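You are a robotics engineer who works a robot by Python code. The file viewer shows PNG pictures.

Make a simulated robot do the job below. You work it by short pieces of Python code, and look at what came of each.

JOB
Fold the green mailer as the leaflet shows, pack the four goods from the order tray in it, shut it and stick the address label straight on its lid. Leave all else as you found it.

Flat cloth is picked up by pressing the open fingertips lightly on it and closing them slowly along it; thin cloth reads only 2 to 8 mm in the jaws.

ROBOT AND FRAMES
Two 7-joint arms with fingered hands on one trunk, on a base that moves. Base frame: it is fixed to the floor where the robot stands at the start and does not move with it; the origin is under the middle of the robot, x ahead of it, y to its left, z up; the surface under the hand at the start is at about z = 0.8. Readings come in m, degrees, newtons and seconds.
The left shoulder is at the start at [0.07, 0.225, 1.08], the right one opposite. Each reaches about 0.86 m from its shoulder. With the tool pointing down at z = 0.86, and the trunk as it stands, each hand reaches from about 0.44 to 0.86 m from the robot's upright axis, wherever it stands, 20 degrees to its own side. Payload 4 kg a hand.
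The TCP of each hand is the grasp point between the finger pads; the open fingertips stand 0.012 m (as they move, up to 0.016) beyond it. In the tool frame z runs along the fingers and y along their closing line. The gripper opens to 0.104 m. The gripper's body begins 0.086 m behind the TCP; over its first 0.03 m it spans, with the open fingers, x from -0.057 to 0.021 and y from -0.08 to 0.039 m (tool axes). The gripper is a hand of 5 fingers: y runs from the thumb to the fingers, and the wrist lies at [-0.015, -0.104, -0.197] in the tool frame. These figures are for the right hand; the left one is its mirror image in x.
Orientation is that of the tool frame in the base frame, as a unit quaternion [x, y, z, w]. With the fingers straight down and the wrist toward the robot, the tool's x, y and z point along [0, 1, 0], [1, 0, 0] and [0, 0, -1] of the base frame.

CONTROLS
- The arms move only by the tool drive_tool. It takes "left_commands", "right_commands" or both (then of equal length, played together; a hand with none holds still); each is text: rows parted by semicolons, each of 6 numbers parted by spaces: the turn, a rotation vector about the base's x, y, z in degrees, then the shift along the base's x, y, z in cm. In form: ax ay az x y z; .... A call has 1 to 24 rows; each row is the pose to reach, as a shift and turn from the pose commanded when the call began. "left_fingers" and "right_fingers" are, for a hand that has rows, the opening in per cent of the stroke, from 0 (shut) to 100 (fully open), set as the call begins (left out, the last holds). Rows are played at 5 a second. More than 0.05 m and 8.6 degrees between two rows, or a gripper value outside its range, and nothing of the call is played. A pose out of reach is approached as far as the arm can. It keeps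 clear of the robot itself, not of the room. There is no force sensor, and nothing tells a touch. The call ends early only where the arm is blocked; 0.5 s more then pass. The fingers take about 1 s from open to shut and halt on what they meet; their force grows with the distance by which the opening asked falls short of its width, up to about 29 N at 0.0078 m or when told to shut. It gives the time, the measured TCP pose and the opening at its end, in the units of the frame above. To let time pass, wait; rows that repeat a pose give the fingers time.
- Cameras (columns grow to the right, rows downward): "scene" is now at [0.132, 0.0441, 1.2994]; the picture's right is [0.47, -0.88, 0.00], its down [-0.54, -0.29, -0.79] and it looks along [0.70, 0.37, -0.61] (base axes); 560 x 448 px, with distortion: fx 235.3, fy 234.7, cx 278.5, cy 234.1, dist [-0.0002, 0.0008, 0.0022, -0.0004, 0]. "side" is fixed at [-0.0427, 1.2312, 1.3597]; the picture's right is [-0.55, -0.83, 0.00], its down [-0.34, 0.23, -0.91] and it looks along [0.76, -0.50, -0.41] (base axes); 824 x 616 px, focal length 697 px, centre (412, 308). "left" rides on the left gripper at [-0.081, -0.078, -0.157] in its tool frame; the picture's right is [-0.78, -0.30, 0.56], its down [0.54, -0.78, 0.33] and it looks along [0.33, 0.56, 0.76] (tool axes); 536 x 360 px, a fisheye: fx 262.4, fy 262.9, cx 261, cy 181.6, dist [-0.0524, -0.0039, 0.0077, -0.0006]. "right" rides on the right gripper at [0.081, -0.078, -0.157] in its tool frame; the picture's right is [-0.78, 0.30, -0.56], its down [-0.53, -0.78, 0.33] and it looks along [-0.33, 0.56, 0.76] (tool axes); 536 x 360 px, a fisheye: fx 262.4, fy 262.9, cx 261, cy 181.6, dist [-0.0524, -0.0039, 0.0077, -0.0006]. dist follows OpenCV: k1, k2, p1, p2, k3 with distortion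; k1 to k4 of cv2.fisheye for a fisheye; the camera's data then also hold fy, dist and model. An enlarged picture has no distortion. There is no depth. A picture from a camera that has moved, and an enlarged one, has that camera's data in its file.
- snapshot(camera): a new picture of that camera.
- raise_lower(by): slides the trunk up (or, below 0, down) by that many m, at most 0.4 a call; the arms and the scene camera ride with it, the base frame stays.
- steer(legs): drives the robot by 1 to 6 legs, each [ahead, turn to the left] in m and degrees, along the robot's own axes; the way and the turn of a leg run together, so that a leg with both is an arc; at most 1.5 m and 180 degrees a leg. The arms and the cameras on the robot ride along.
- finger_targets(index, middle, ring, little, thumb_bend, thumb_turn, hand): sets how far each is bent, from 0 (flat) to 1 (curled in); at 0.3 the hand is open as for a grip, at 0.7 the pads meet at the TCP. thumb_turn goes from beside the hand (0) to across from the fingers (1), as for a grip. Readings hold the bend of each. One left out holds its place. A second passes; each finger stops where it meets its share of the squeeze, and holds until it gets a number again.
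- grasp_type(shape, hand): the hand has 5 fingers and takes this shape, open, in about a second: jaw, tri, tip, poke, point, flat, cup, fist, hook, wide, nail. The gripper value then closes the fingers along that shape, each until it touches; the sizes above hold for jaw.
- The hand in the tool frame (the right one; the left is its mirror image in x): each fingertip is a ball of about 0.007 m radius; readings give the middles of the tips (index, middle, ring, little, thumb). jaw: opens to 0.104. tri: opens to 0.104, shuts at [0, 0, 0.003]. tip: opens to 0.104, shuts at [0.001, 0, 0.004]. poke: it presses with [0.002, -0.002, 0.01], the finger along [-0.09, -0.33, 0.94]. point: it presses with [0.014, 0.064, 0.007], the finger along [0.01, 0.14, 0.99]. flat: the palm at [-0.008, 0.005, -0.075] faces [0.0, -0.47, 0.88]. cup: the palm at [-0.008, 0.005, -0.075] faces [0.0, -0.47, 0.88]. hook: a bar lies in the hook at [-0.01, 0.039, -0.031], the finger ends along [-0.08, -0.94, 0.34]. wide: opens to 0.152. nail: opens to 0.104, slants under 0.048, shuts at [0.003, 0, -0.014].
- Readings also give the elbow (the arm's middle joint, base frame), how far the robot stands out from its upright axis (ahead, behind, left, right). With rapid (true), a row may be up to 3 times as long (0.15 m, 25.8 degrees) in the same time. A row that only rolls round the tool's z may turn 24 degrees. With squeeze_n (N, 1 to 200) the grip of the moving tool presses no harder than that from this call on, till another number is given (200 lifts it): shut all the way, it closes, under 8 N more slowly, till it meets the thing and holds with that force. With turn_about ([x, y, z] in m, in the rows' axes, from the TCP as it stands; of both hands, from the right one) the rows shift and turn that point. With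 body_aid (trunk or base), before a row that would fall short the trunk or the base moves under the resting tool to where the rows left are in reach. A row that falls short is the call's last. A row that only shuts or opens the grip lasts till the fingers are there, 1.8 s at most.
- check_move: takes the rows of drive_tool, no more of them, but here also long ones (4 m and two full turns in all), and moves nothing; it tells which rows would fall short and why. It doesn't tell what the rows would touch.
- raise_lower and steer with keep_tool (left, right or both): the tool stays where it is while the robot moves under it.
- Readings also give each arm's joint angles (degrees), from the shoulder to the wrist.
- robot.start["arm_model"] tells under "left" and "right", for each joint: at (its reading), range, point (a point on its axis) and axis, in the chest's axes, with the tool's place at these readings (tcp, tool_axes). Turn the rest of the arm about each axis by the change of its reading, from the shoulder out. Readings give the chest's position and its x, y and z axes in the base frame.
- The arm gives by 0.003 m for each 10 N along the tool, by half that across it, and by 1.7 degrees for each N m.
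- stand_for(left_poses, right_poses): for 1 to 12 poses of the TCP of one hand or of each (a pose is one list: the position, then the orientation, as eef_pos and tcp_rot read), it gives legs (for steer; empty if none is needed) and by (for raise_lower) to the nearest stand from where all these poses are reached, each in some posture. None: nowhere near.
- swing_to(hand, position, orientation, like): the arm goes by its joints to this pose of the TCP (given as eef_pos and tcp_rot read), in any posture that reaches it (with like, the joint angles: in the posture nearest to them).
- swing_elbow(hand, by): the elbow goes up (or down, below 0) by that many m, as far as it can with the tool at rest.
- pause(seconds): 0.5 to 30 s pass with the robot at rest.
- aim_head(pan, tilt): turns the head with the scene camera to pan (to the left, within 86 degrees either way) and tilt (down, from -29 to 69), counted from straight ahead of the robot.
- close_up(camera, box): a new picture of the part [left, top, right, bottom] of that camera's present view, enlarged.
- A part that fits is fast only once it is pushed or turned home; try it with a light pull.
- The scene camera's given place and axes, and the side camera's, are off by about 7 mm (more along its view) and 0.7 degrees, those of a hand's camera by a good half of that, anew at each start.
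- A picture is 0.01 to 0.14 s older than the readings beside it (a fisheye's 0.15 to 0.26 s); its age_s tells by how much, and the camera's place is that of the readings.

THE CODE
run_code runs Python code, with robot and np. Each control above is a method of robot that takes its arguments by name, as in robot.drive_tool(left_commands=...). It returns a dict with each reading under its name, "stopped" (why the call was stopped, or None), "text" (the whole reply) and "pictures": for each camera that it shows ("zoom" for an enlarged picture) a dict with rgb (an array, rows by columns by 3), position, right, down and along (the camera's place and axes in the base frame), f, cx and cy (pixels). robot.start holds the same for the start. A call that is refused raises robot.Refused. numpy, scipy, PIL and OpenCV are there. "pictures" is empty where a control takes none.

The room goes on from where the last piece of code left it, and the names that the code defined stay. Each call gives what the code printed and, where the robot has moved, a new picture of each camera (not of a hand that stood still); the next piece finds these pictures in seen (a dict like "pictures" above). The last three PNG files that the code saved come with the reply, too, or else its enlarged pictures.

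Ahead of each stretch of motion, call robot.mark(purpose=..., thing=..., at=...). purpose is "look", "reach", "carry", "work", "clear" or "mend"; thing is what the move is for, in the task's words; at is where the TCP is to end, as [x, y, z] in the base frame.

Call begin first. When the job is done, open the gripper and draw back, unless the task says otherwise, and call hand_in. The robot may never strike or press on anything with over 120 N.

Request:
begin()

```text
The code runs in /workdir/runs/start0.
clock: 0.0
left_eef_pos: [0.3729, 0.484, 1.0207]
left_tcp_rot: [0.707, 0.707, -0.001, 0.001]
left_width: 0.1036
left_shape: jaw
left_bend: [0.3, 0.3, 0.3, 0.3, 0.3, 0.97]
left_fingertips: [[-0.0067, 0.0583, 0.0026], [0.011, 0.0585, 0.0044], [0.0274, 0.06, -0.0003], [0.0428, 0.0571, -0.0192], [0.0, -0.0591, 0.0025]]
left_joint angles: [-4.2, 69.6, 51.8, 117.8, 80.3, -104.6, 11.6]
left_elbow: [0.0772, 0.5391, 0.9764]
right_eef_pos: [0.5725, -0.003, 1.0237]
right_tcp_rot: [0.707, 0.707, 0.0, 0.001]
right_width: 0.1036
right_shape: jaw
right_bend: [0.3, 0.3, 0.3, 0.3, 0.3, 0.97]
right_fingertips: [[0.0061, 0.0577, 0.0034], [-0.0109, 0.0587, 0.0044], [-0.0281, 0.0588, -0.0003], [-0.0431, 0.0572, -0.0189], [-0.0003, -0.0594, 0.0024]]
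right_joint angles: [95.8, 16.7, -72.4, 92.9, -119.6, 98.2, -110.6]
right_elbow: [0.3921, -0.3012, 1.1203]
trunk travel left (down, up): [-0.575, 0.365]
robot x, y, heading: [0.0011, 0.0036, -0.2]
stands out: [0.649, 0.27, 0.605, 0.37]
chest position: [0.0003, -0.0006, 1.0799]
chest axes: [[1.0, 0.0, -0.0002], [0.0, 1.0, -0.0002], [0.0002, 0.0002, 1.0]]
head pan, tilt: [28.2, 37.9]
at 0 s; pictures: scene, right, left, side
```

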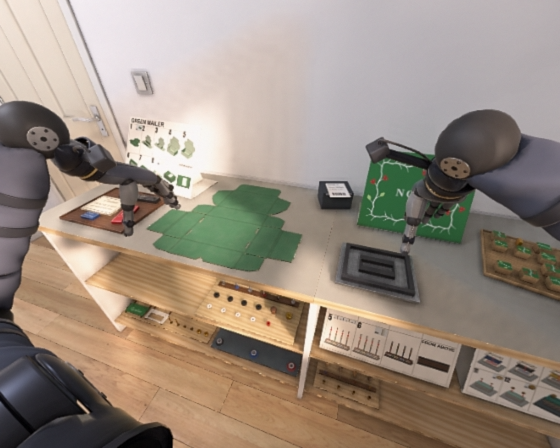

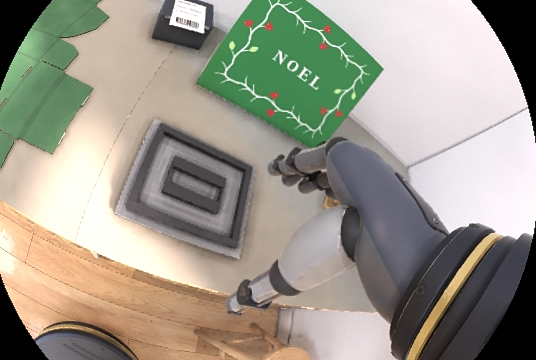

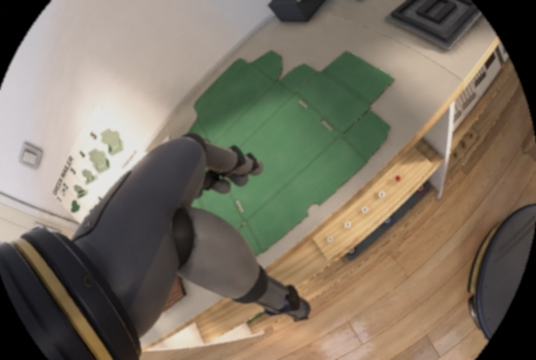

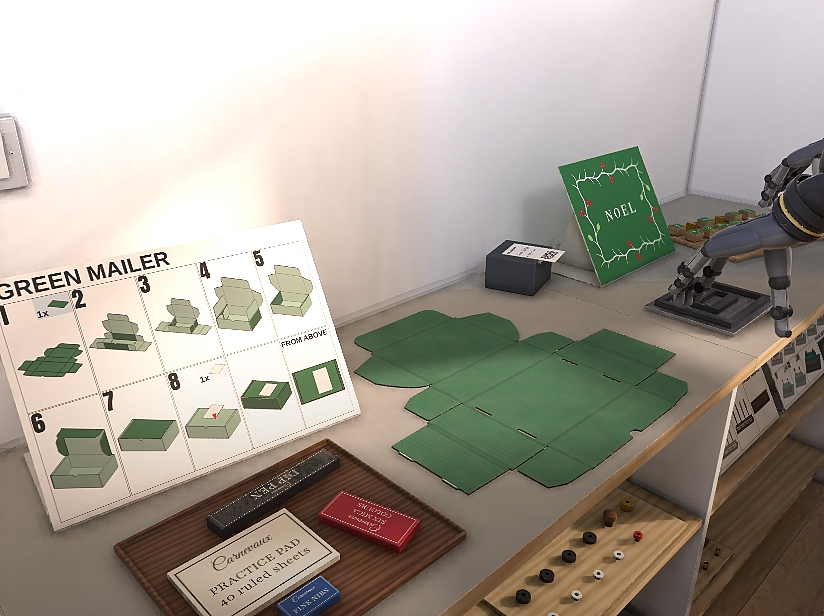

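```python
from PIL import Image
import cv2
def sv(p,name):
    Image.fromarray(p['rgb']).save(name)
r=robot.close_up(camera='side',box=[0,240,180,400]); sv(r['pictures']['zoom'],'a.png'); print(r['text']); print(r['pictures']['zoom']['rgb'].shape)
r=robot.close_up(camera='side',box=[150,220,350,380]); sv(r['pictures']['zoom'],'b.png')
r=robot.close_up(camera='side',box=[10,370,200,530]); sv(r['pictures']['zoom'],'c.png')
print(robot.start.keys())
print(robot.start['arm_model'])
```

```text
3.85 times; it has an f, cx and cy of its own
(616, 824, 3)
dict_keys(['stopped', 'text', 'clock', 'left_eef_pos', 'left_tcp_rot', 'left_width', 'left_shape', 'left_bend', 'left_fingertips', 'left_joint angles', 'left_elbow', 'right_eef_pos', 'right_tcp_rot', 'right_width', 'right_shape', 'right_bend', 'right_fingertips', 'right_joint angles', 'right_elbow', 'trunk travel left (down, up)', 'robot x, y, heading', 'stands out', 'chest position', 'chest axes', 'head pan, tilt', 'pictures', 'arm_model'])
{'left': {'at': [-4.22, 69.59, 51.8, 117.81, 80.32, -104.58, 11.62], 'range': [[-66.0, 170.0], [-23.0, 147.0], [-147.0, 147.0], [2.0, 144.0], [-164.0, 164.0], [-115.0, 115.0], [-172.0, 172.0]], 'point': [[0.0698, 0.1548, 0.0001], [0.0698, 0.2248, 0.0001], [0.0673, 0.3176, -0.0343], [0.0748, 0.5396, -0.1008], [0.1407, 0.5394, -0.024], [0.2683, 0.4983, 0.1387], [0.3014, 0.4982, 0.0948]], 'axis': [[0.0, -1.0, -0.0002], [0.9973, 0.0, -0.0734], [0.0256, -0.9373, 0.3476], [0.7411, -0.2156, -0.6358], [-0.6053, 0.195, -0.7717], [-0.1616, -0.9794, -0.1207], [-0.6019, 0.0009, 0.7986]], 'slides': [False, False, False, False, False, False, False], 'tcp': [0.3727, 0.4831, -0.0585], 'tool_axes': [[0.0007, 1.0, -0.0005], [1.0, -0.0007, 0.0001], [0.0001, -0.0005, -1.0]]}, 'right': {'at': [95.85, 16.67, -72.42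, 92.92, -119.6, 98.17, -110.59], 'range': [[-66.0, 170.0], [-23.0, 147.0], [-147.0, 147.0], [2.0, 144.0], [-164.0, 164.0], [-115.0, 115.0], [-172.0, 172.0]], 'point': [[0.0698, -0.1552, 0.0], [0.0698, -0.2252, 0.0], [0.1642, -0.2536, 0.0097], [0.3891, -0.3016, 0.0388], [0.4275, -0.2145, 0.0732], [0.4681, -0.0191, 0.1413], [0.5012, -0.0191, 0.0974]], 'axis': [[0.0, -1.0, -0.0002], [0.102, 0.0002, -0.9948], [0.953, -0.2868, 0.0977], [-0.1834, -0.2895, 0.9394], [0.1924, 0.9266, 0.3231], [-0.7476, 0.3517, -0.5634], [0.6019, 0.0002, -0.7986]], 'slides': [False, False, False, False, False, False, False], 'tcp': [0.5725, -0.0041, -0.0559], 'tool_axes': [[-0.0001, 1.0, 0.0002], [1.0, 0.0001, 0.0001], [0.0001, 0.0002, -1.0]]}}
at 0 s; pictures: a.png, b.png, c.png
```

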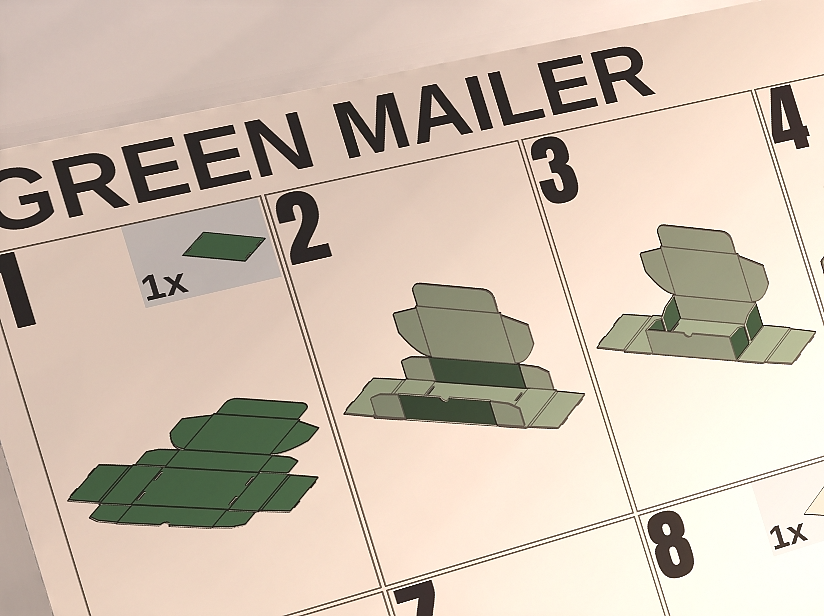

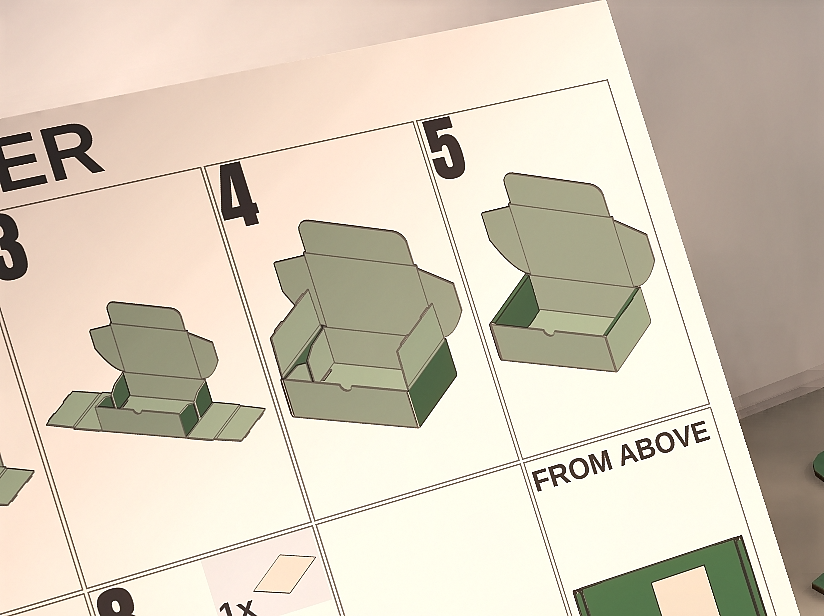

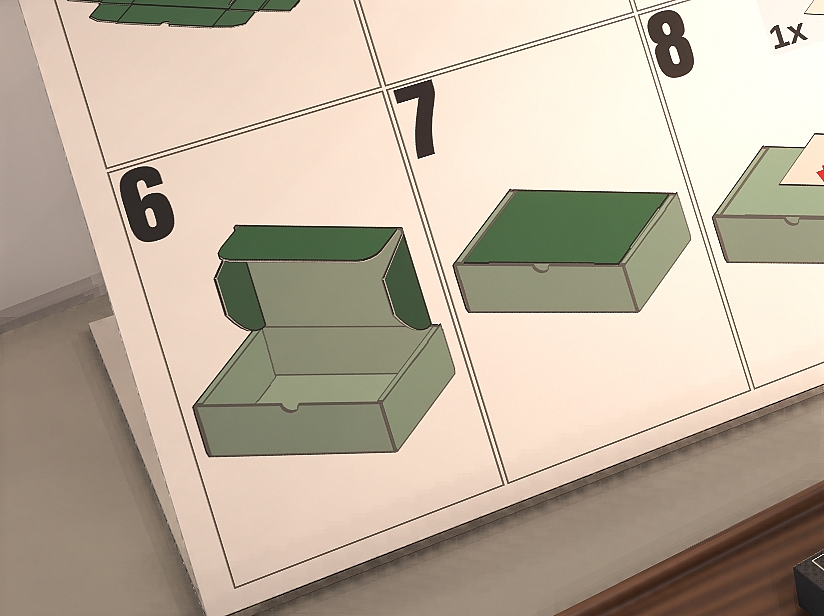

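```python
r=robot.close_up(camera='side',box=[170,325,360,460]); sv(r['pictures']['zoom'],'a.png')
r=robot.close_up(camera='side',box=[340,270,710,530]); sv(r['pictures']['zoom'],'b.png'); ZS=r['pictures']['zoom']
r=robot.close_up(camera='scene',box=[135,165,315,290]); sv(r['pictures']['zoom'],'c.png'); ZC=r['pictures']['zoom']
print({k:v for k,v in ZC.items() if k!='rgb'})
print({k:v for k,v in robot.start['pictures']['scene'].items() if k!='rgb'})
print({k:v for k,v in robot.start['pictures']['left'].items() if k!='rgb'})
```

```text
{'position': array([0.132 , 0.0441, 1.2994]), 'right': array([ 4.724e-01, -8.814e-01,  1.000e-04]), 'down': array([-0.5411, -0.2901, -0.7893]), 'along': array([ 0.6957,  0.3728, -0.614 ]), 'f': 731.8, 'cx': 446.2, 'cy': 243.7, 'age_s': 0.024}
{'position': array([0.132 , 0.0441, 1.2994]), 'right': array([ 4.724e-01, -8.814e-01,  1.000e-04]), 'down': array([-0.5411, -0.2901, -0.7893]), 'along': array([ 0.6957,  0.3728, -0.614 ]), 'f': 235.3, 'cx': 278.5, 'cy': 234.1, 'fy': 234.7, 'dist': array([-0.0002,  0.0008,  0.0022, -0.0004,  0.    ]), 'model': 'radial', 'age_s': 0.024}
{'position': array([0.2933, 0.4016, 1.1783]), 'right': array([-0.2983, -0.7769, -0.5545]), 'down': array([-0.7759,  0.5357, -0.3332]), 'along': array([ 0.5559,  0.3309, -0.7626]), 'f': 262.4, 'cx': 261.0, 'cy': 181.6, 'fy': 262.9, 'dist': array([-0.0524, -0.0039,  0.0077, -0.0006]), 'model': 'fisheye', 'age_s': 0.233}
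at 0 s; pictures: a.png, b.png, c.png
```

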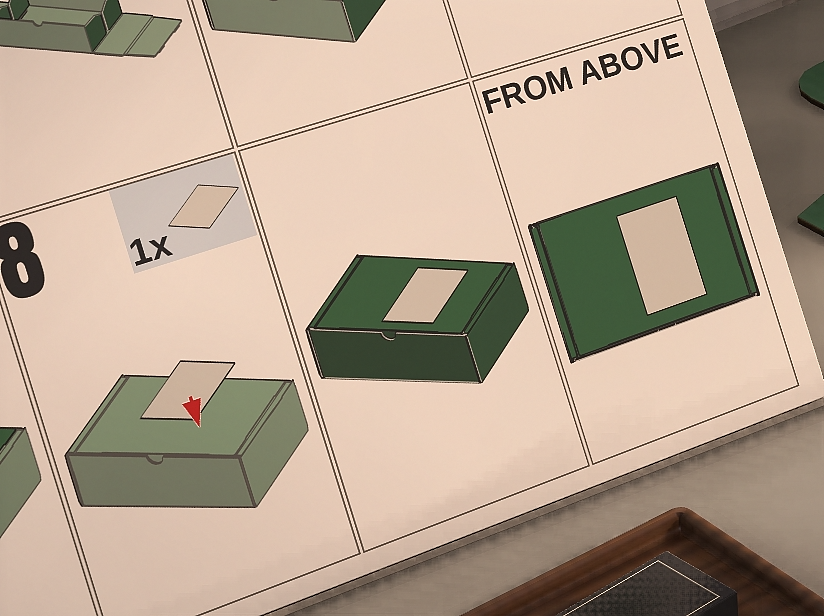

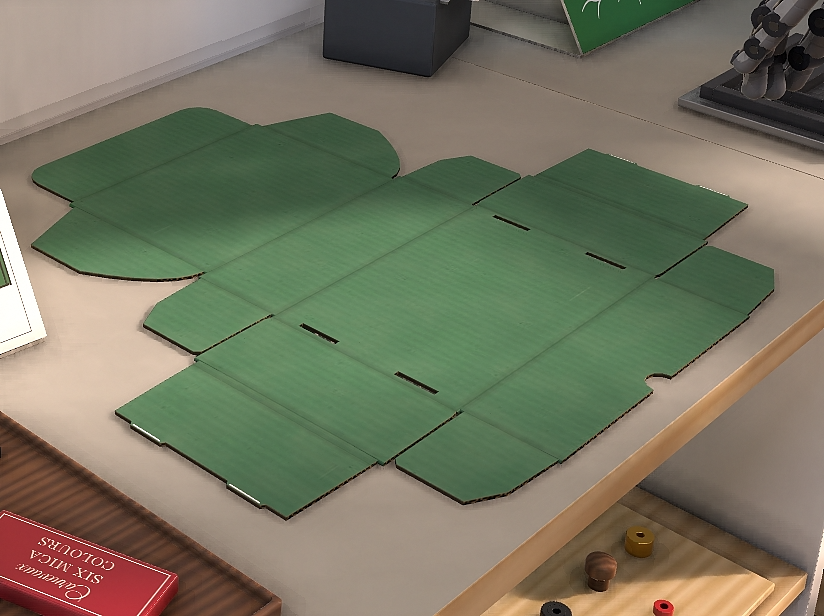

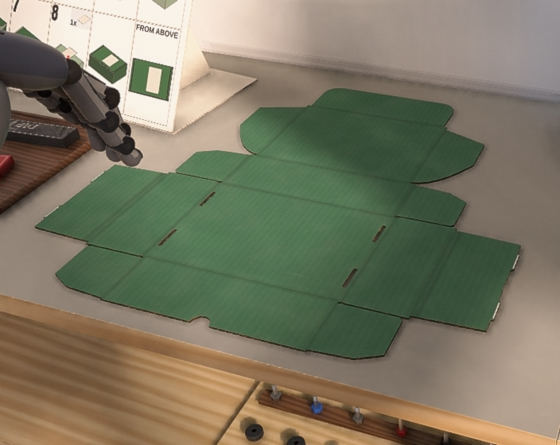

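```python
from scipy.spatial.transform import Rotation as Rot
def camR(p): return np.array([p['right'],p['down'],p['along']])
def proj(p,X):
    X=np.atleast_2d(np.array(X,float)); c=(X-p['position'])@camR(p).T
    fx=p['f']; fy=p.get('fy',fx); m=p.get('model')
    x=c[:,0]/c[:,2]; y=c[:,1]/c[:,2]
    if m=='fisheye':
        r=np.hypot(c[:,0],c[:,1]); th=np.arctan2(r,c[:,2]); k=p['dist']
        td=th*(1+k[0]*th**2+k[1]*th**4+k[2]*th**6+k[3]*th**8)
        x=td*c[:,0]/np.maximum(r,1e-9); y=td*c[:,1]/np.maximum(r,1e-9)
    elif m=='radial':
        k=p['dist']; r2=x*x+y*y; g=1+k[0]*r2+k[1]*r2**2+k[4]*r2**3
        x,y=x*g+2*k[2]*x*y+k[3]*(r2+2*x*x), y*g+k[2]*(r2+2*y*y)+2*k[3]*x*y
    return np.stack([fx*x+p['cx'],fy*y+p['cy']],1)
def ray(p,u,v):
    fx=p['f']; fy=p.get('fy',fx); m=p.get('model')
    K=np.array([[fx,0,p['cx']],[0,fy,p['cy']],[0,0,1.]])
    pt=np.array([[[u,v]]],float)
    if m=='fisheye': n=cv2.fisheye.undistortPoints(pt,K,np.array(p['dist'],float))[0,0]
    elif m=='radial': n=cv2.undistortPoints(pt,K,np.array(p['dist'],float))[0,0]
    else: n=np.array([(u-p['cx'])/fx,(v-p['cy'])/fy])
    d=np.array([n[0],n[1],1.])@camR(p); return d/np.linalg.norm(d)
def onz(p,u,v,z):
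    d=ray(p,u,v); o=np.array(p['position']); return o+d*(z-o[2])/d[2]
def tri(*obs):
    A=np.zeros((3,3)); b=np.zeros(3)
    for p,u,v in obs:
        d=ray(p,u,v); M=np.eye(3)-np.outer(d,d); A+=M; b+=M@np.array(p['position'])
    X=np.linalg.solve(A,b)
    e=[np.linalg.norm(np.cross(X-np.array(p['position']),ray(p,u,v))) for p,u,v in obs]
    return X,np.round(e,4)
def ortho(p,z,x0,x1,y0,y1,s=1500,grid=0.05):
    H=int((x1-x0)*s); W=int((y1-y0)*s)
    xs=x1-(np.arange(H)+.5)/s; ys=y1-(np.arange(W)+.5)/s
    Xg,Yg=np.meshgrid(xs,ys,indexing='ij')
    uv=proj(p,np.stack([Xg.ravel(),Yg.ravel(),np.full(Xg.size,z)],1)).astype(np.float32)
    im=cv2.remap(p['rgb'],uv[:,0].reshape(H,W),uv[:,1].reshape(H,W),cv2.INTER_CUBIC)
    im=np.ascontiguousarray(im)
    if grid:
        for x in np.arange(np.ceil(x0/grid)*grid,x1,grid):
            r=int((x1-x)*s); cv2.line(im,(0,r),(10,r),(255,255,0),1); cv2.putText(im,'%.2f'%x,(12,r+4),0,0.4,(255,255,0),1)
            for y in np.arange(np.ceil(y0/grid)*grid,y1,grid):
                cv2.circle(im,(int((y1-y)*s),r),1,(255,255,0),-1)
        for y in np.arange(np.ceil(y0/grid)*grid,y1,grid):
            c=int((y1-y)*s); cv2.line(im,(c,0),(c,10),(255,255,0),1); cv2.putText(im,'%.2f'%y,(c-14,22),0,0.4,(255,255,0),1)
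    return im
def svi(im,name): Image.fromarray(im).save(name)
pairs=[((289,518),(36,228)),((116,412),(107,166)),((747,206),(487,331)),((590,150),(520,245)),((273,315),(216,181)),((459,411),(146,254)),((656,277),(342,302)),((474,205),(397,217)),((561,461),(104,299)),((73,205),(308,107)),((251,125),(445,127))]
for a,b in pairs:
    print(tri((ZS,*a),(ZC,*b)))
svi(ortho(ZS,0.803,0.42,1.0,0.2,0.8),'a.png'); svi(ortho(ZC,0.803,0.42,1.0,0.2,0.8),'b.png')
```

```text
(array([0.5046502 , 0.78320192, 0.79196026]), array([0.0027, 0.0027]))
(array([0.63754296, 0.81394976, 0.79572569]), array([0.0013, 0.0013]))
(array([0.60321867, 0.25157488, 0.79001506]), array([0.0013, 0.0013]))
(array([0.74181189, 0.27732718, 0.790928  ]), array([0.0023, 0.0023]))
(array([0.67553896, 0.66391204, 0.79562929]), array([0.0025, 0.0025]))
(array([0.52753899, 0.63240314, 0.79301953]), array([0.0038, 0.0038]))
(array([0.56860836, 0.39957089, 0.79152676]), array([0.0019, 0.0019]))
(array([0.72400088, 0.42809892, 0.79004476]), array([0.002, 0.002]))
(array([0.45608235, 0.6170933 , 0.79190351]), array([0.0024, 0.0024]))
(array([0.90055482, 0.68979604, 0.78943298]), array([0.0026, 0.0026]))
(array([0.94485837, 0.48227243, 0.78852396]), array([0.0025, 0.0025]))
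at 0 s; pictures: a.png, b.png
```

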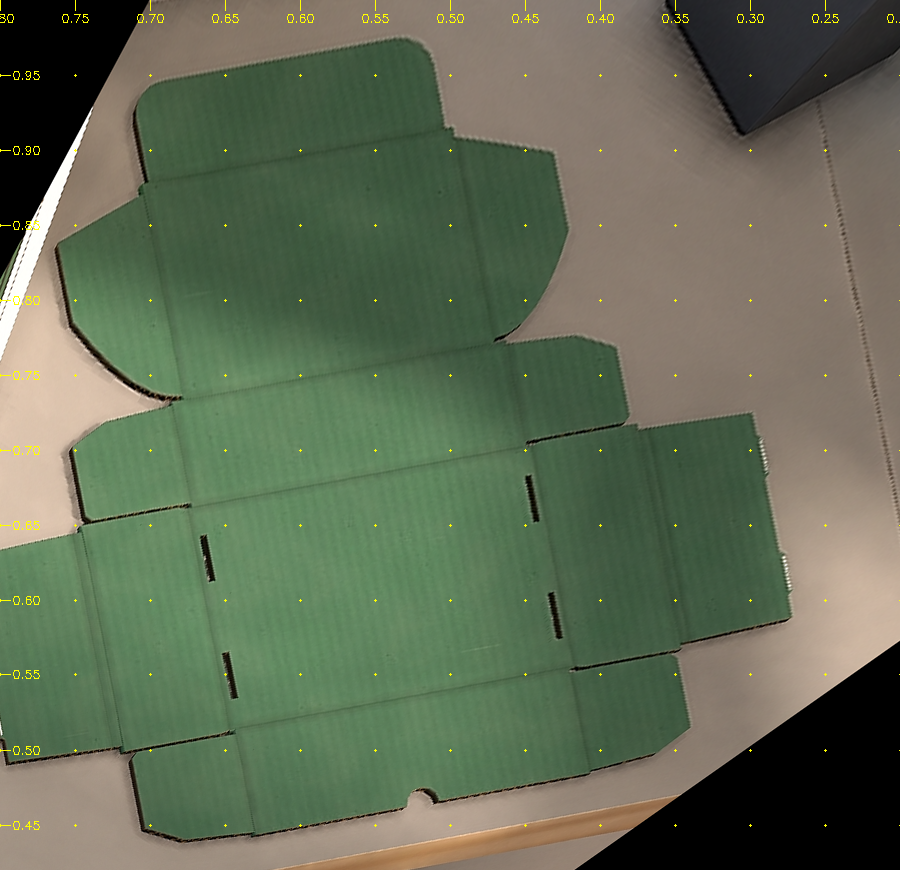

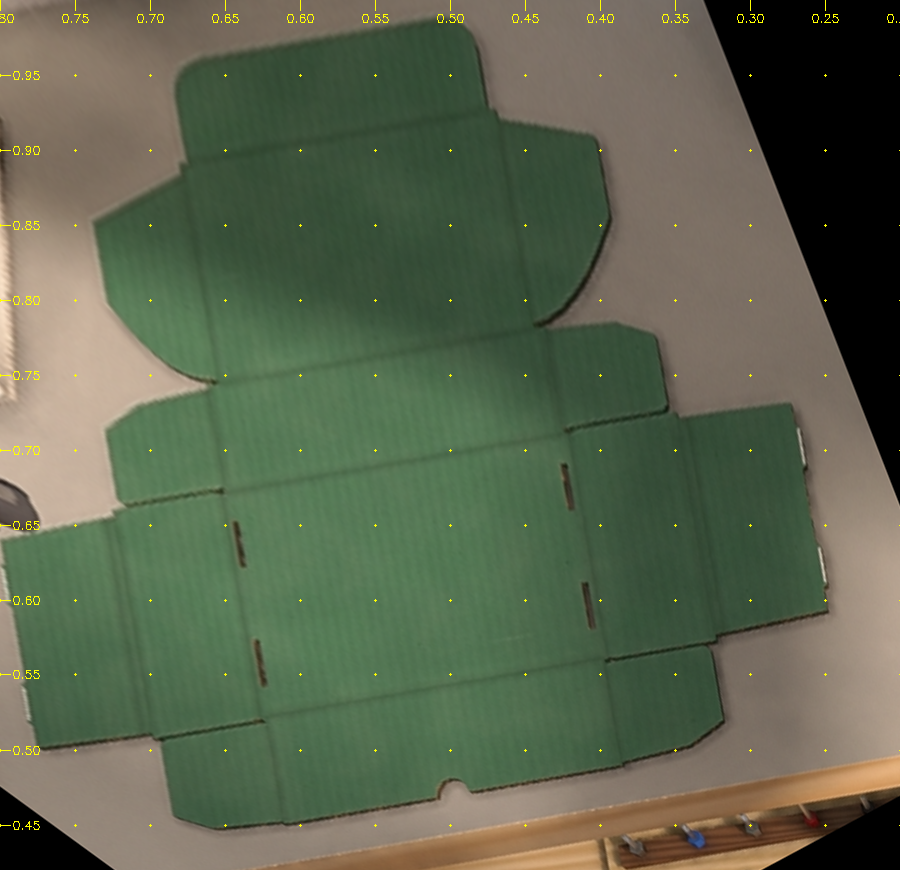

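```python
r=robot.close_up(camera='side',box=[385,410,525,510]); sv(r['pictures']['zoom'],'a.png')
r=robot.close_up(camera='side',box=[465,215,605,315]); sv(r['pictures']['zoom'],'b.png'); ZLs=r['pictures']['zoom']
r=robot.close_up(camera='side',box=[100,400,480,616]); sv(r['pictures']['zoom'],'c.png'); ZTs=r['pictures']['zoom']
```

```text
at 0 s; pictures: a.png, b.png, c.png
```

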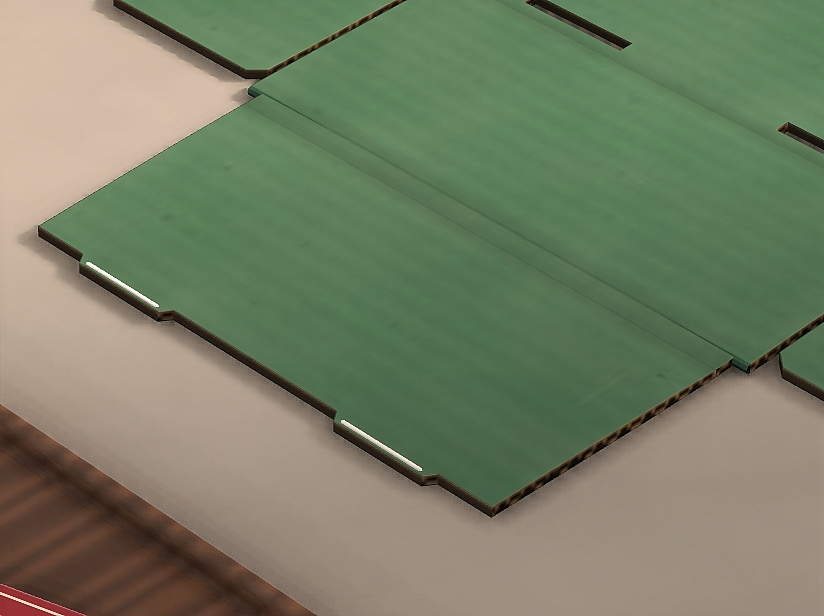

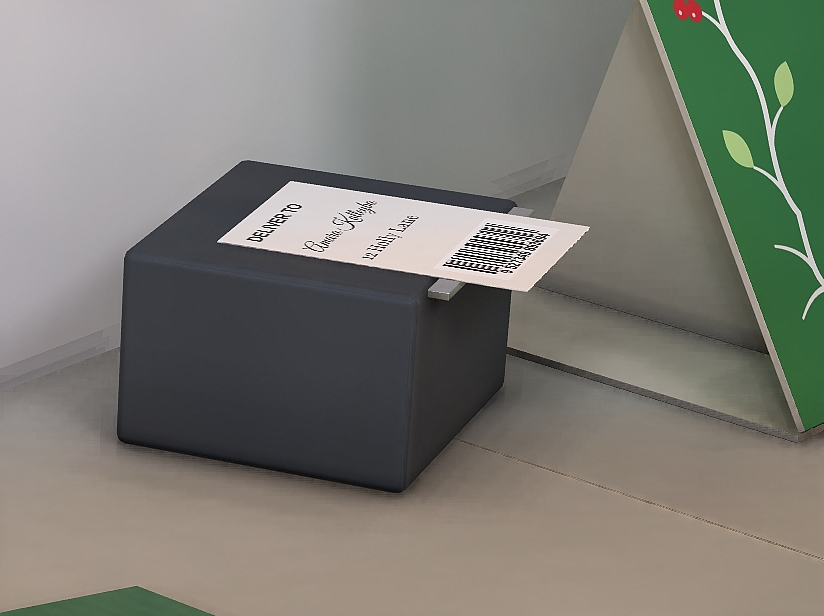

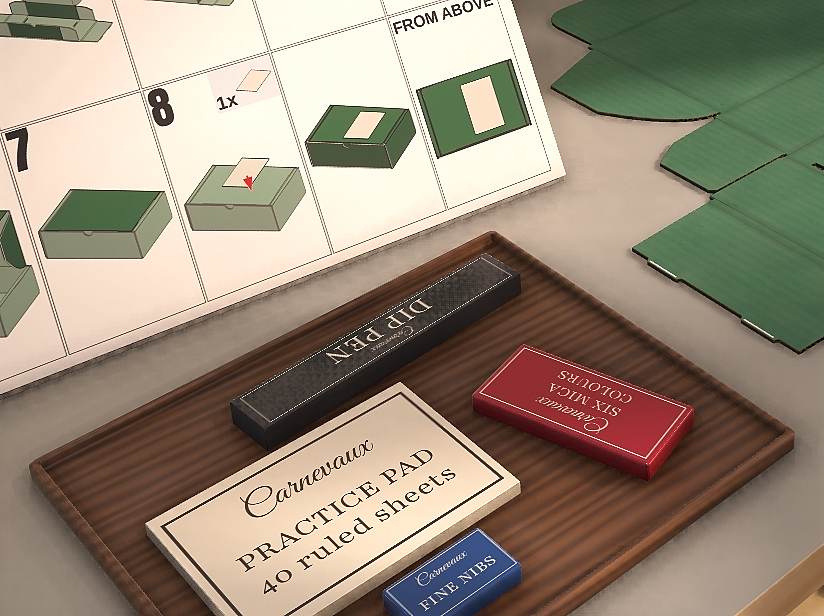

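```python
r=robot.close_up(camera='side',box=[660,190,824,350]); sv(r['pictures']['zoom'],'a.png')
r=robot.close_up(camera='left',box=[180,40,410,260]); sv(r['pictures']['zoom'],'b.png'); ZL=r['pictures']['zoom']
r=robot.close_up(camera='right',box=[130,0,240,70]); sv(r['pictures']['zoom'],'c.png'); ZR=r['pictures']['zoom']
print({k:v for k,v in ZL.items() if k!='rgb'})
```

```text
{'position': array([0.2933, 0.4016, 1.1783]), 'right': array([-0.2983, -0.7769, -0.5545]), 'down': array([-0.7759,  0.5357, -0.3332]), 'along': array([ 0.5559,  0.3309, -0.7626]), 'f': 475.0, 'cx': 173.6, 'cy': 354.6, 'age_s': 0.233}
at 0 s; pictures: a.png, b.png, c.png
```

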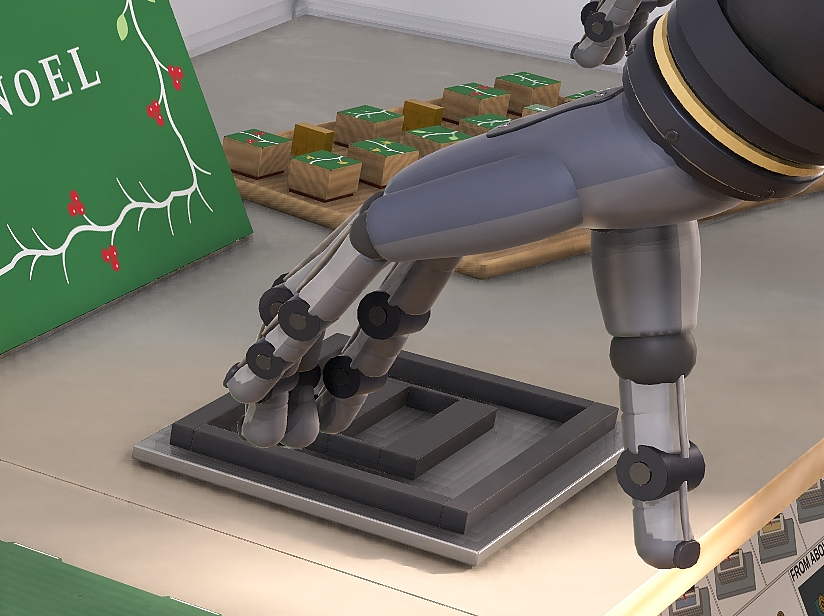

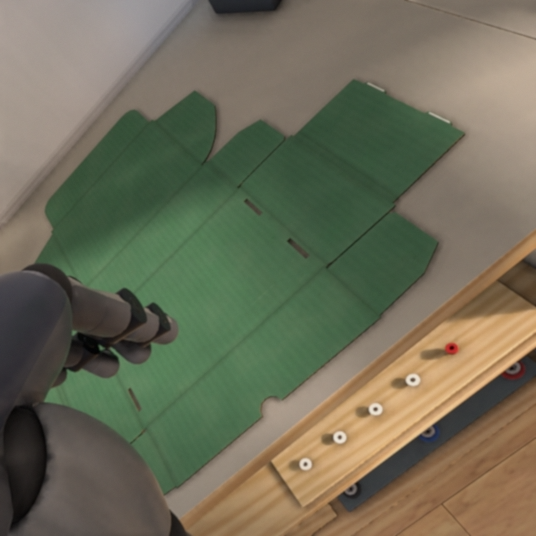

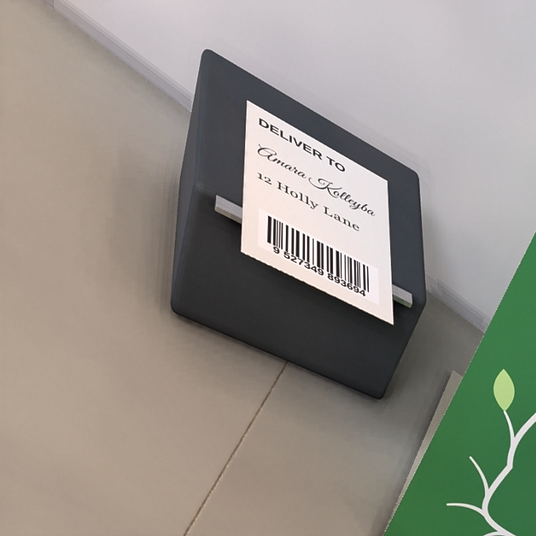

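```python
r=robot.close_up(camera='right',box=[215,260,305,330]); sv(r['pictures']['zoom'],'a.png')
r=robot.close_up(camera='right',box=[255,130,345,210]); sv(r['pictures']['zoom'],'b.png')
r=robot.close_up(camera='scene',box=[100,160,195,245]); sv(r['pictures']['zoom'],'c.png')
```

```text
at 0 s; pictures: a.png, b.png, c.png
```

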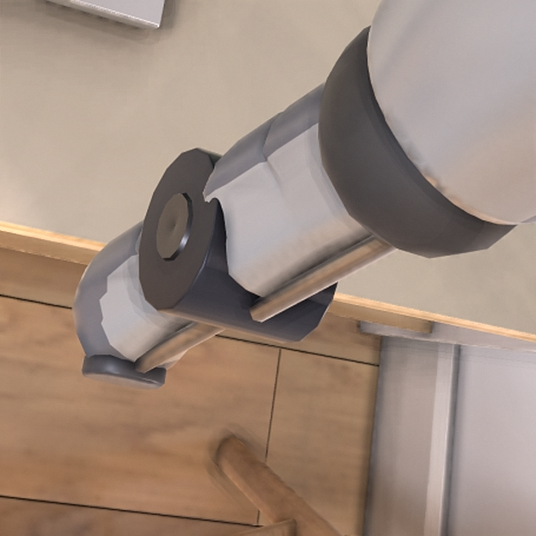

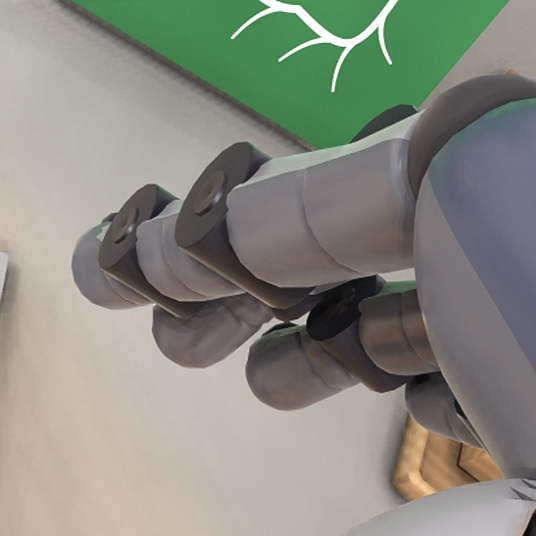

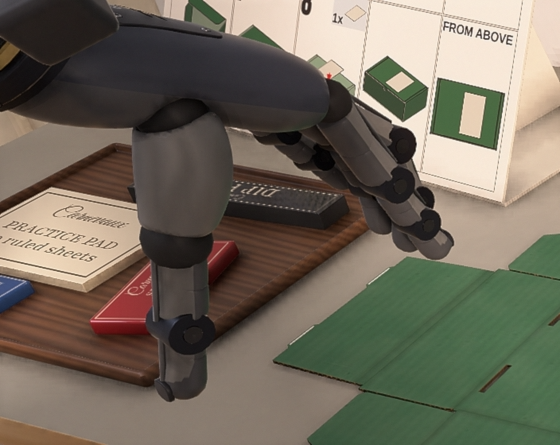

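```python
from scipy.optimize import least_squares
AM=robot.start['arm_model']
def fk(side,q,full=False):
    m=AM[side]; dq=np.radians(np.array(q)-np.array(m['at']))
    R=np.eye(3); t=np.zeros(3); pts=[]
    for i in range(7):
        a=np.array(m['axis'][i]); a=a/np.linalg.norm(a); p=np.array(m['point'][i])
        pts.append(R@p+t)
        Ri=Rot.from_rotvec(a*dq[i]).as_matrix()
        t=R@(p-Ri@p)+t; R=R@Ri
    P=R@np.array(m['tcp'])+t; Rt=R@np.array(m['tool_axes']).T
    return (P,Rt,np.array(pts)) if full else (P,Rt)
def ik(side,P,R,q0,w=0.002):
    rg=np.array(AM[side]['range']); lo=rg[:,0]+3; hi=rg[:,1]-3
    q0=np.clip(q0,lo+.1,hi-.1)
    def f(q):
        p,r=fk(side,q)
        return np.r_[(p-P)*100,Rot.from_matrix(r@R.T).as_rotvec()*20,w*(q-q0)]
    s=least_squares(f,q0,bounds=(lo,hi),max_nfev=60)
    return s.x,np.linalg.norm(s.fun[:3]),np.degrees(np.linalg.norm(s.fun[3:6])/20)
R0=np.array([[0,1,0],[1,0,0],[0,0,-1.]])
def Rx(a): return Rot.from_euler('x',a,degrees=True).as_matrix()
def Ry(a): return Rot.from_euler('y',a,degrees=True).as_matrix()
def Rz(a): return Rot.from_euler('z',a,degrees=True).as_matrix()
def ori(yaw=0,pitch=0,roll=0):
    # pitch>0: fingers swing forward/up (wrist goes down); roll about forward axis
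    return Rz(yaw)@Ry(-pitch)@Rx(roll)@R0
np.set_printoptions(precision=4,suppress=True,linewidth=160)
qr=np.array(AM['right']['at']); ql=np.array(AM['left']['at'])
for h in (0.28,0.40,0.48):
  for D in (0.56,):
    print('h',h,'D',D)
    for (u,v,z,yaw,pit) in [(-0.1,-0.05,0.03,0,30),(0,-0.05,0.01,45,0),(0,-0.22,0.03,90,30),(0,-0.1,0.05,90,0),(0.15,-0.13,0.01,135,0),(0.25,-0.15,0.03,90,30),(0.15,-0.05,0.2,0,0),(0.0,-0.2,0.02,-90,0)]:
        q,e,a=ik('right',np.array([D+u,v,z-h]),ori(yaw,pit),np.array([40,50,30,100,60,-80,0.]))
        q2,e2,a2=ik('right',np.array([D+u,v,z-h]),ori(yaw,pit),qr)
        print((u,v,z,yaw,pit),q.round(),round(e,2),round(a,1),'|',q2.round(),round(e2,2),round(a2,1),(fk('right',q2,True)[2][3]+[0,0,h]).round(2))
```

```text
h 0.28 D 0.56
(-0.1, -0.05, 0.03, 0, 30) [  6.   8. -44. 134. -34. -81.  36.] 0.0 0.0 | [ 103.   12. -132.  134. -161.  100.  -43.] 0.0 0.0 [ 0.39 -0.28  0.34]
(0, -0.05, 0.01, 45, 0) [ 39.  13. -29. 100.  38. -89.  -5.] 0.0 0.0 | [  73.   36.  -80.  100. -117.   57. -159.] 0.0 0.0 [ 0.34 -0.4   0.2 ]
(0, -0.22, 0.03, 90, 30) [  41.   19.    6.   68.   83. -110.  -75.] 0.0 0.0 | [ 102.   42. -144.   67. -161.  -70. -122.] 0.22 1.4 [ 0.32 -0.44  0.32]
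(0, -0.1, 0.05, 90, 0) [  50.   14.  -22.   83.   67. -105.  -52.] 0.0 0.0 | [ 122.   30. -144.  110. -106.    6. -169.] 3.31 23.5 [ 0.33 -0.38  0.42]
(0.15, -0.13, 0.01, 135, 0) [  83.    0.  -50.    7.   78.  -98. -127.] 3.94 12.6 | [  82.    7. -144.    5. -161.  -95. -134.] 3.86 31.8 [ 0.39 -0.25  0.22]
(0.25, -0.15, 0.03, 90, 30) [  77.    9.  -21.    7.   88.  -75. -102.] 6.05 18.8 | [  83.   10. -141.    7. -152.  -72. -108.] 6.05 18.8 [ 0.39 -0.27  0.22]
(0.15, -0.05, 0.2, 0, 0) [ 75.  -4. -27.  61.  14. -97.  26.] 0.0 0.0 | [  94.   12.  -74.   61. -122.   81. -133.] 0.0 0.0 [ 0.4  -0.28  0.31]
(0.0, -0.2, 0.02, -90, 0) [  36.  -20.   -0.   89.  -62. -112.   68.] 1.66 5.6 | [  89.   26. -100.   86. -109.  112.  -32.] 0.0 0.0 [ 0.38 -0.35  0.27]
h 0.4 D 0.56
(-0.1, -0.05, 0.03, 0, 30) [-11.   3. -35. 119. -44. -52.  42.] 0.0 0.0 | [  91.   -1. -144.  118. -161.   98.  -31.] 0.71 4.3 [ 0.4  -0.21  0.39]
(0, -0.05, 0.01, 45, 0) [ 28.  12. -30.  91.  33. -74. -14.] 0.0 0.0 | [  66.   33.  -90.   91. -125.   42. -157.] 0.0 0.0 [ 0.33 -0.39  0.28]
(0, -0.22, 0.03, 90, 30) [  37.   17.    7.   52.   76. -105.  -95.] 0.0 0.0 | [  83.   36. -138.   52. -161.  -71. -129.] 0.0 0.0 [ 0.34 -0.41  0.35]
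(0, -0.1, 0.05, 90, 0) [ 40.  14. -23.  76.  61. -94. -63.] 0.0 0.0 | [ 100.   27. -144.   83. -161.  -26. -122.] 1.33 13.8 [ 0.37 -0.36  0.44]
(0.15, -0.13, 0.01, 135, 0) [  72.   -1.  -30.    7.   56.  -88. -133.] 4.89 15.5 | [  72.    6. -144.    5. -161.  -82. -145.] 4.32 33.7 [ 0.38 -0.25  0.28]
(0.25, -0.15, 0.03, 90, 30) [  68.    8.  -18.    7.   86.  -67. -110.] 7.66 22.6 | [  73.   10. -132.    7. -158.  -64. -116.] 7.66 22.6 [ 0.38 -0.27  0.29]
(0.15, -0.05, 0.2, 0, 0) [ 60.  -3. -27.  66.   8. -88.  26.] 0.0 0.0 | [  84.   15.  -80.   66. -128.   72. -127.] 0.0 0.0 [ 0.39 -0.29  0.37]
(0.0, -0.2, 0.02, -90, 0) [  31.  -12.   -8.   77.  -46. -112.   87.] 0.0 0.0 | [  64.   23.  -83.   77. -134.  112.  -38.] 0.0 0.0 [ 0.35 -0.33  0.27]
h 0.48 D 0.56
(-0.1, -0.05, 0.03, 0, 30) [-22. -16. -16. 106. -46. -23.  28.] 0.02 0.0 | [  80.   -2. -144.  104. -161.   95.  -34.] 1.41 9.6 [ 0.39 -0.2   0.41]
(0, -0.05, 0.01, 45, 0) [ 23.   9. -28.  80.  31. -62. -21.] 0.0 0.0 | [  62.   28.  -96.   80. -128.   32. -156.] 0.0 0.0 [ 0.33 -0.36  0.34]
(0, -0.22, 0.03, 90, 30) [  43.   15.   11.   27.   66. -100. -114.] 0.01 0.0 | [  66.   27. -131.   27. -161.  -80. -131.] 0.01 0.0 [ 0.34 -0.36  0.35]
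(0, -0.1, 0.05, 90, 0) [ 36.  11. -23.  67.  58. -86. -73.] 0.0 0.0 | [  90.   23. -144.   73. -161.  -28. -125.] 0.78 10.5 [ 0.38 -0.34  0.46]
(0.15, -0.13, 0.01, 135, 0) [  65.   -1.  -23.    7.   48.  -79. -136.] 6.14 18.7 | [  67.    7. -144.    9. -161.  -71. -152.] 5.26 34.9 [ 0.37 -0.25  0.34]
(0.25, -0.15, 0.03, 90, 30) [  62.    7.  -16.    7.   85.  -61. -116.] 9.41 26.1 | [  67.    9. -129.    7. -159.  -57. -122.] 9.41 26.1 [ 0.37 -0.26  0.34]
(0.15, -0.05, 0.2, 0, 0) [ 59.   5. -44.  64.  18. -77.  37.] 0.01 0.0 | [  78.   14.  -83.   64. -133.   65. -124.] 0.0 0.0 [ 0.39 -0.29  0.41]
(0.0, -0.2, 0.02, -90, 0) [  31.   -1.  -25.   66.  -24. -108.  105.] 0.0 0.0 | [  57.   18.  -83.   66. -141.  103.  -40.] 0.0 0.0 [ 0.34 -0.31  0.31]
at 0 s; pictures: none, as the robot has not moved
```

```python
ZR2=robot.close_up(camera='right',box=[0,0,120,175])['pictures']['zoom']
def green(im):
    f=im.astype(np.float32)+4
    return (f[...,1]-0.5*(f[...,0]+f[...,2]))/f.sum(2)
svi(np.hstack([ortho(ZL,0.795,0.42,1.02,0.2,0.85,s=1100),ortho(ZR2,0.795,0.42,1.02,0.2,0.85,s=1100)]),'a.png')
svi(np.hstack([ortho(ZS,0.795,0.42,1.02,0.2,0.85,s=1100),ortho(ZC,0.795,0.42,1.02,0.2,0.85,s=1100)]),'b.png')
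svi(ortho(robot.start['pictures']['scene'],0.793,-0.1,1.15,-0.7,1.4,s=550,grid=0.1),'c.png')
```

```text
at 0 s; pictures: a.png, b.png, c.png
```

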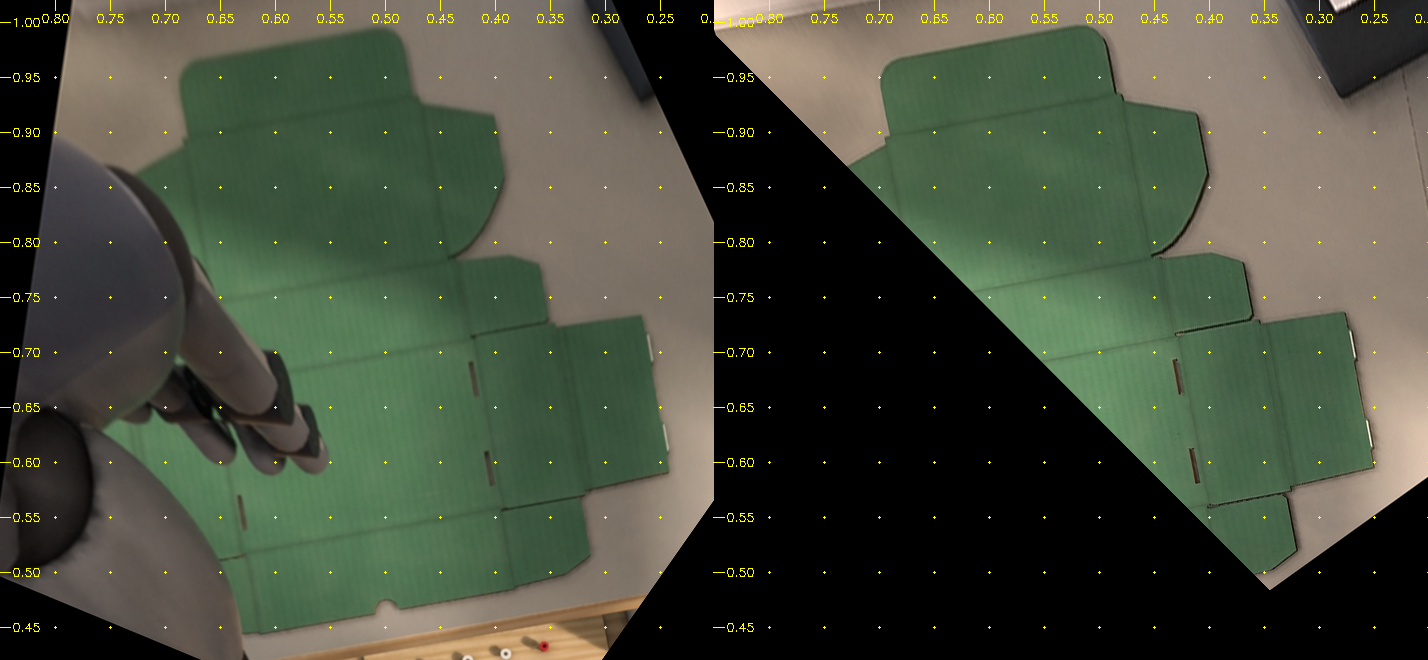

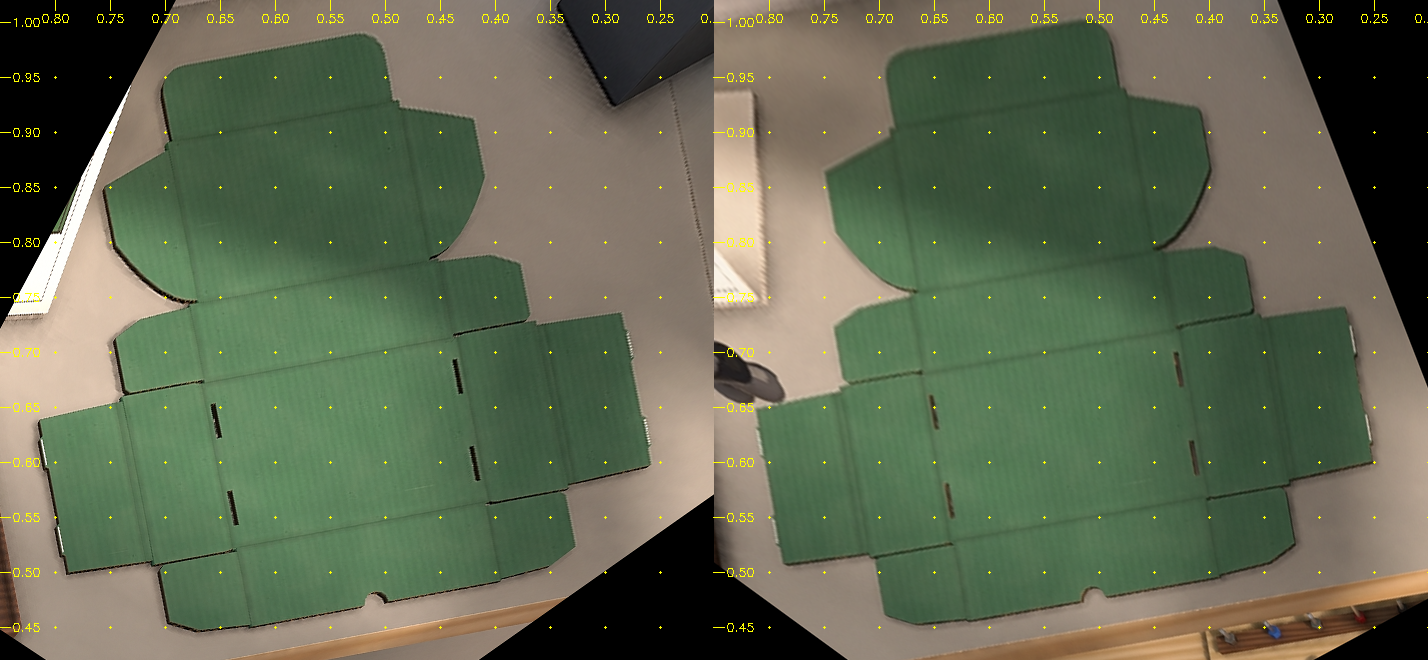

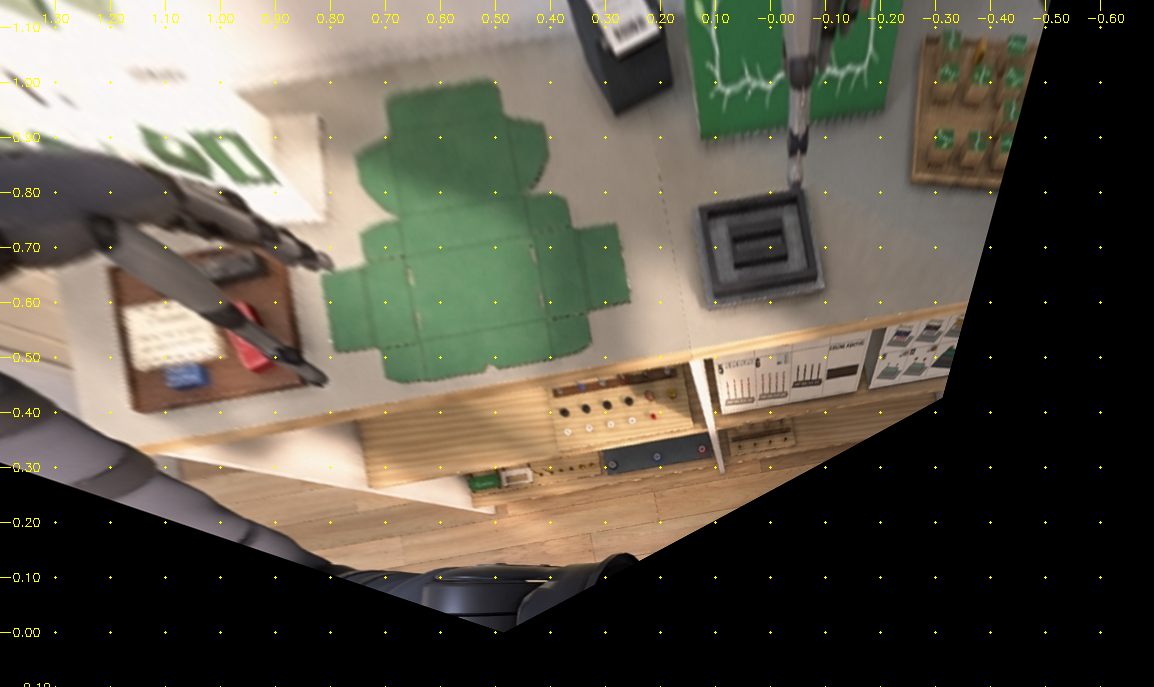

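```python
robot.mark(purpose='reach',thing='green mailer',at=[0.616,0.528,0.81])
r=robot.raise_lower(by=0.10)
r=robot.steer(legs=[[0,76.6],[0.45,0],[0,-66.6]]); print(r['stopped'])
r=robot.aim_head(pan=0,tilt=52); print(r['text']); ST=r
```

```text
None
clock: 12.4
left_eef_pos: [0.4015, 0.9711, 1.1216]
left_tcp_rot: [0.65, 0.76, -0.001, 0.001]
left_width: 0.1036
left_shape: jaw
left_bend: [0.3, 0.3, 0.3, 0.3, 0.3, 0.97]
left_fingertips: [[-0.0067, 0.0583, 0.0026], [0.011, 0.0585, 0.0044], [0.0274, 0.06, -0.0003], [0.0428, 0.0571, -0.0192], [0.0, -0.0591, 0.0025]]
left_joint angles: [-4.1, 69.6, 51.7, 117.8, 80.4, -104.6, 11.7]
left_elbow: [0.0948, 0.9825, 1.0806]
right_eef_pos: [0.6737, 0.5218, 1.1242]
right_tcp_rot: [0.65, 0.76, 0.001, 0.0]
right_width: 0.1036
right_shape: jaw
right_bend: [0.3, 0.3, 0.3, 0.3, 0.3, 0.97]
right_fingertips: [[0.0061, 0.0577, 0.0034], [-0.0109, 0.0587, 0.0044], [-0.0281, 0.0588, -0.0003], [-0.0431, 0.0572, -0.0189], [-0.0003, -0.0594, 0.0024]]
right_joint angles: [96.0, 16.7, -72.4, 92.8, -119.5, 98.2, -110.6]
right_elbow: [0.5378, 0.1987, 1.2217]
trunk travel left (down, up): [-0.674, 0.266]
robot x, y, heading: [0.103, 0.436, 8.7]
stands out: [0.649, 0.27, 0.605, 0.37]
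chest position: [0.1076, 0.4364, 1.1794]
chest axes: [[0.9879, 0.1553, -0.0001], [-0.1553, 0.9879, -0.0002], [0.0001, 0.0002, 1.0]]
head pan, tilt: [0.1, 52.0]
at 12 s; pictures: scene, right, left, side
```

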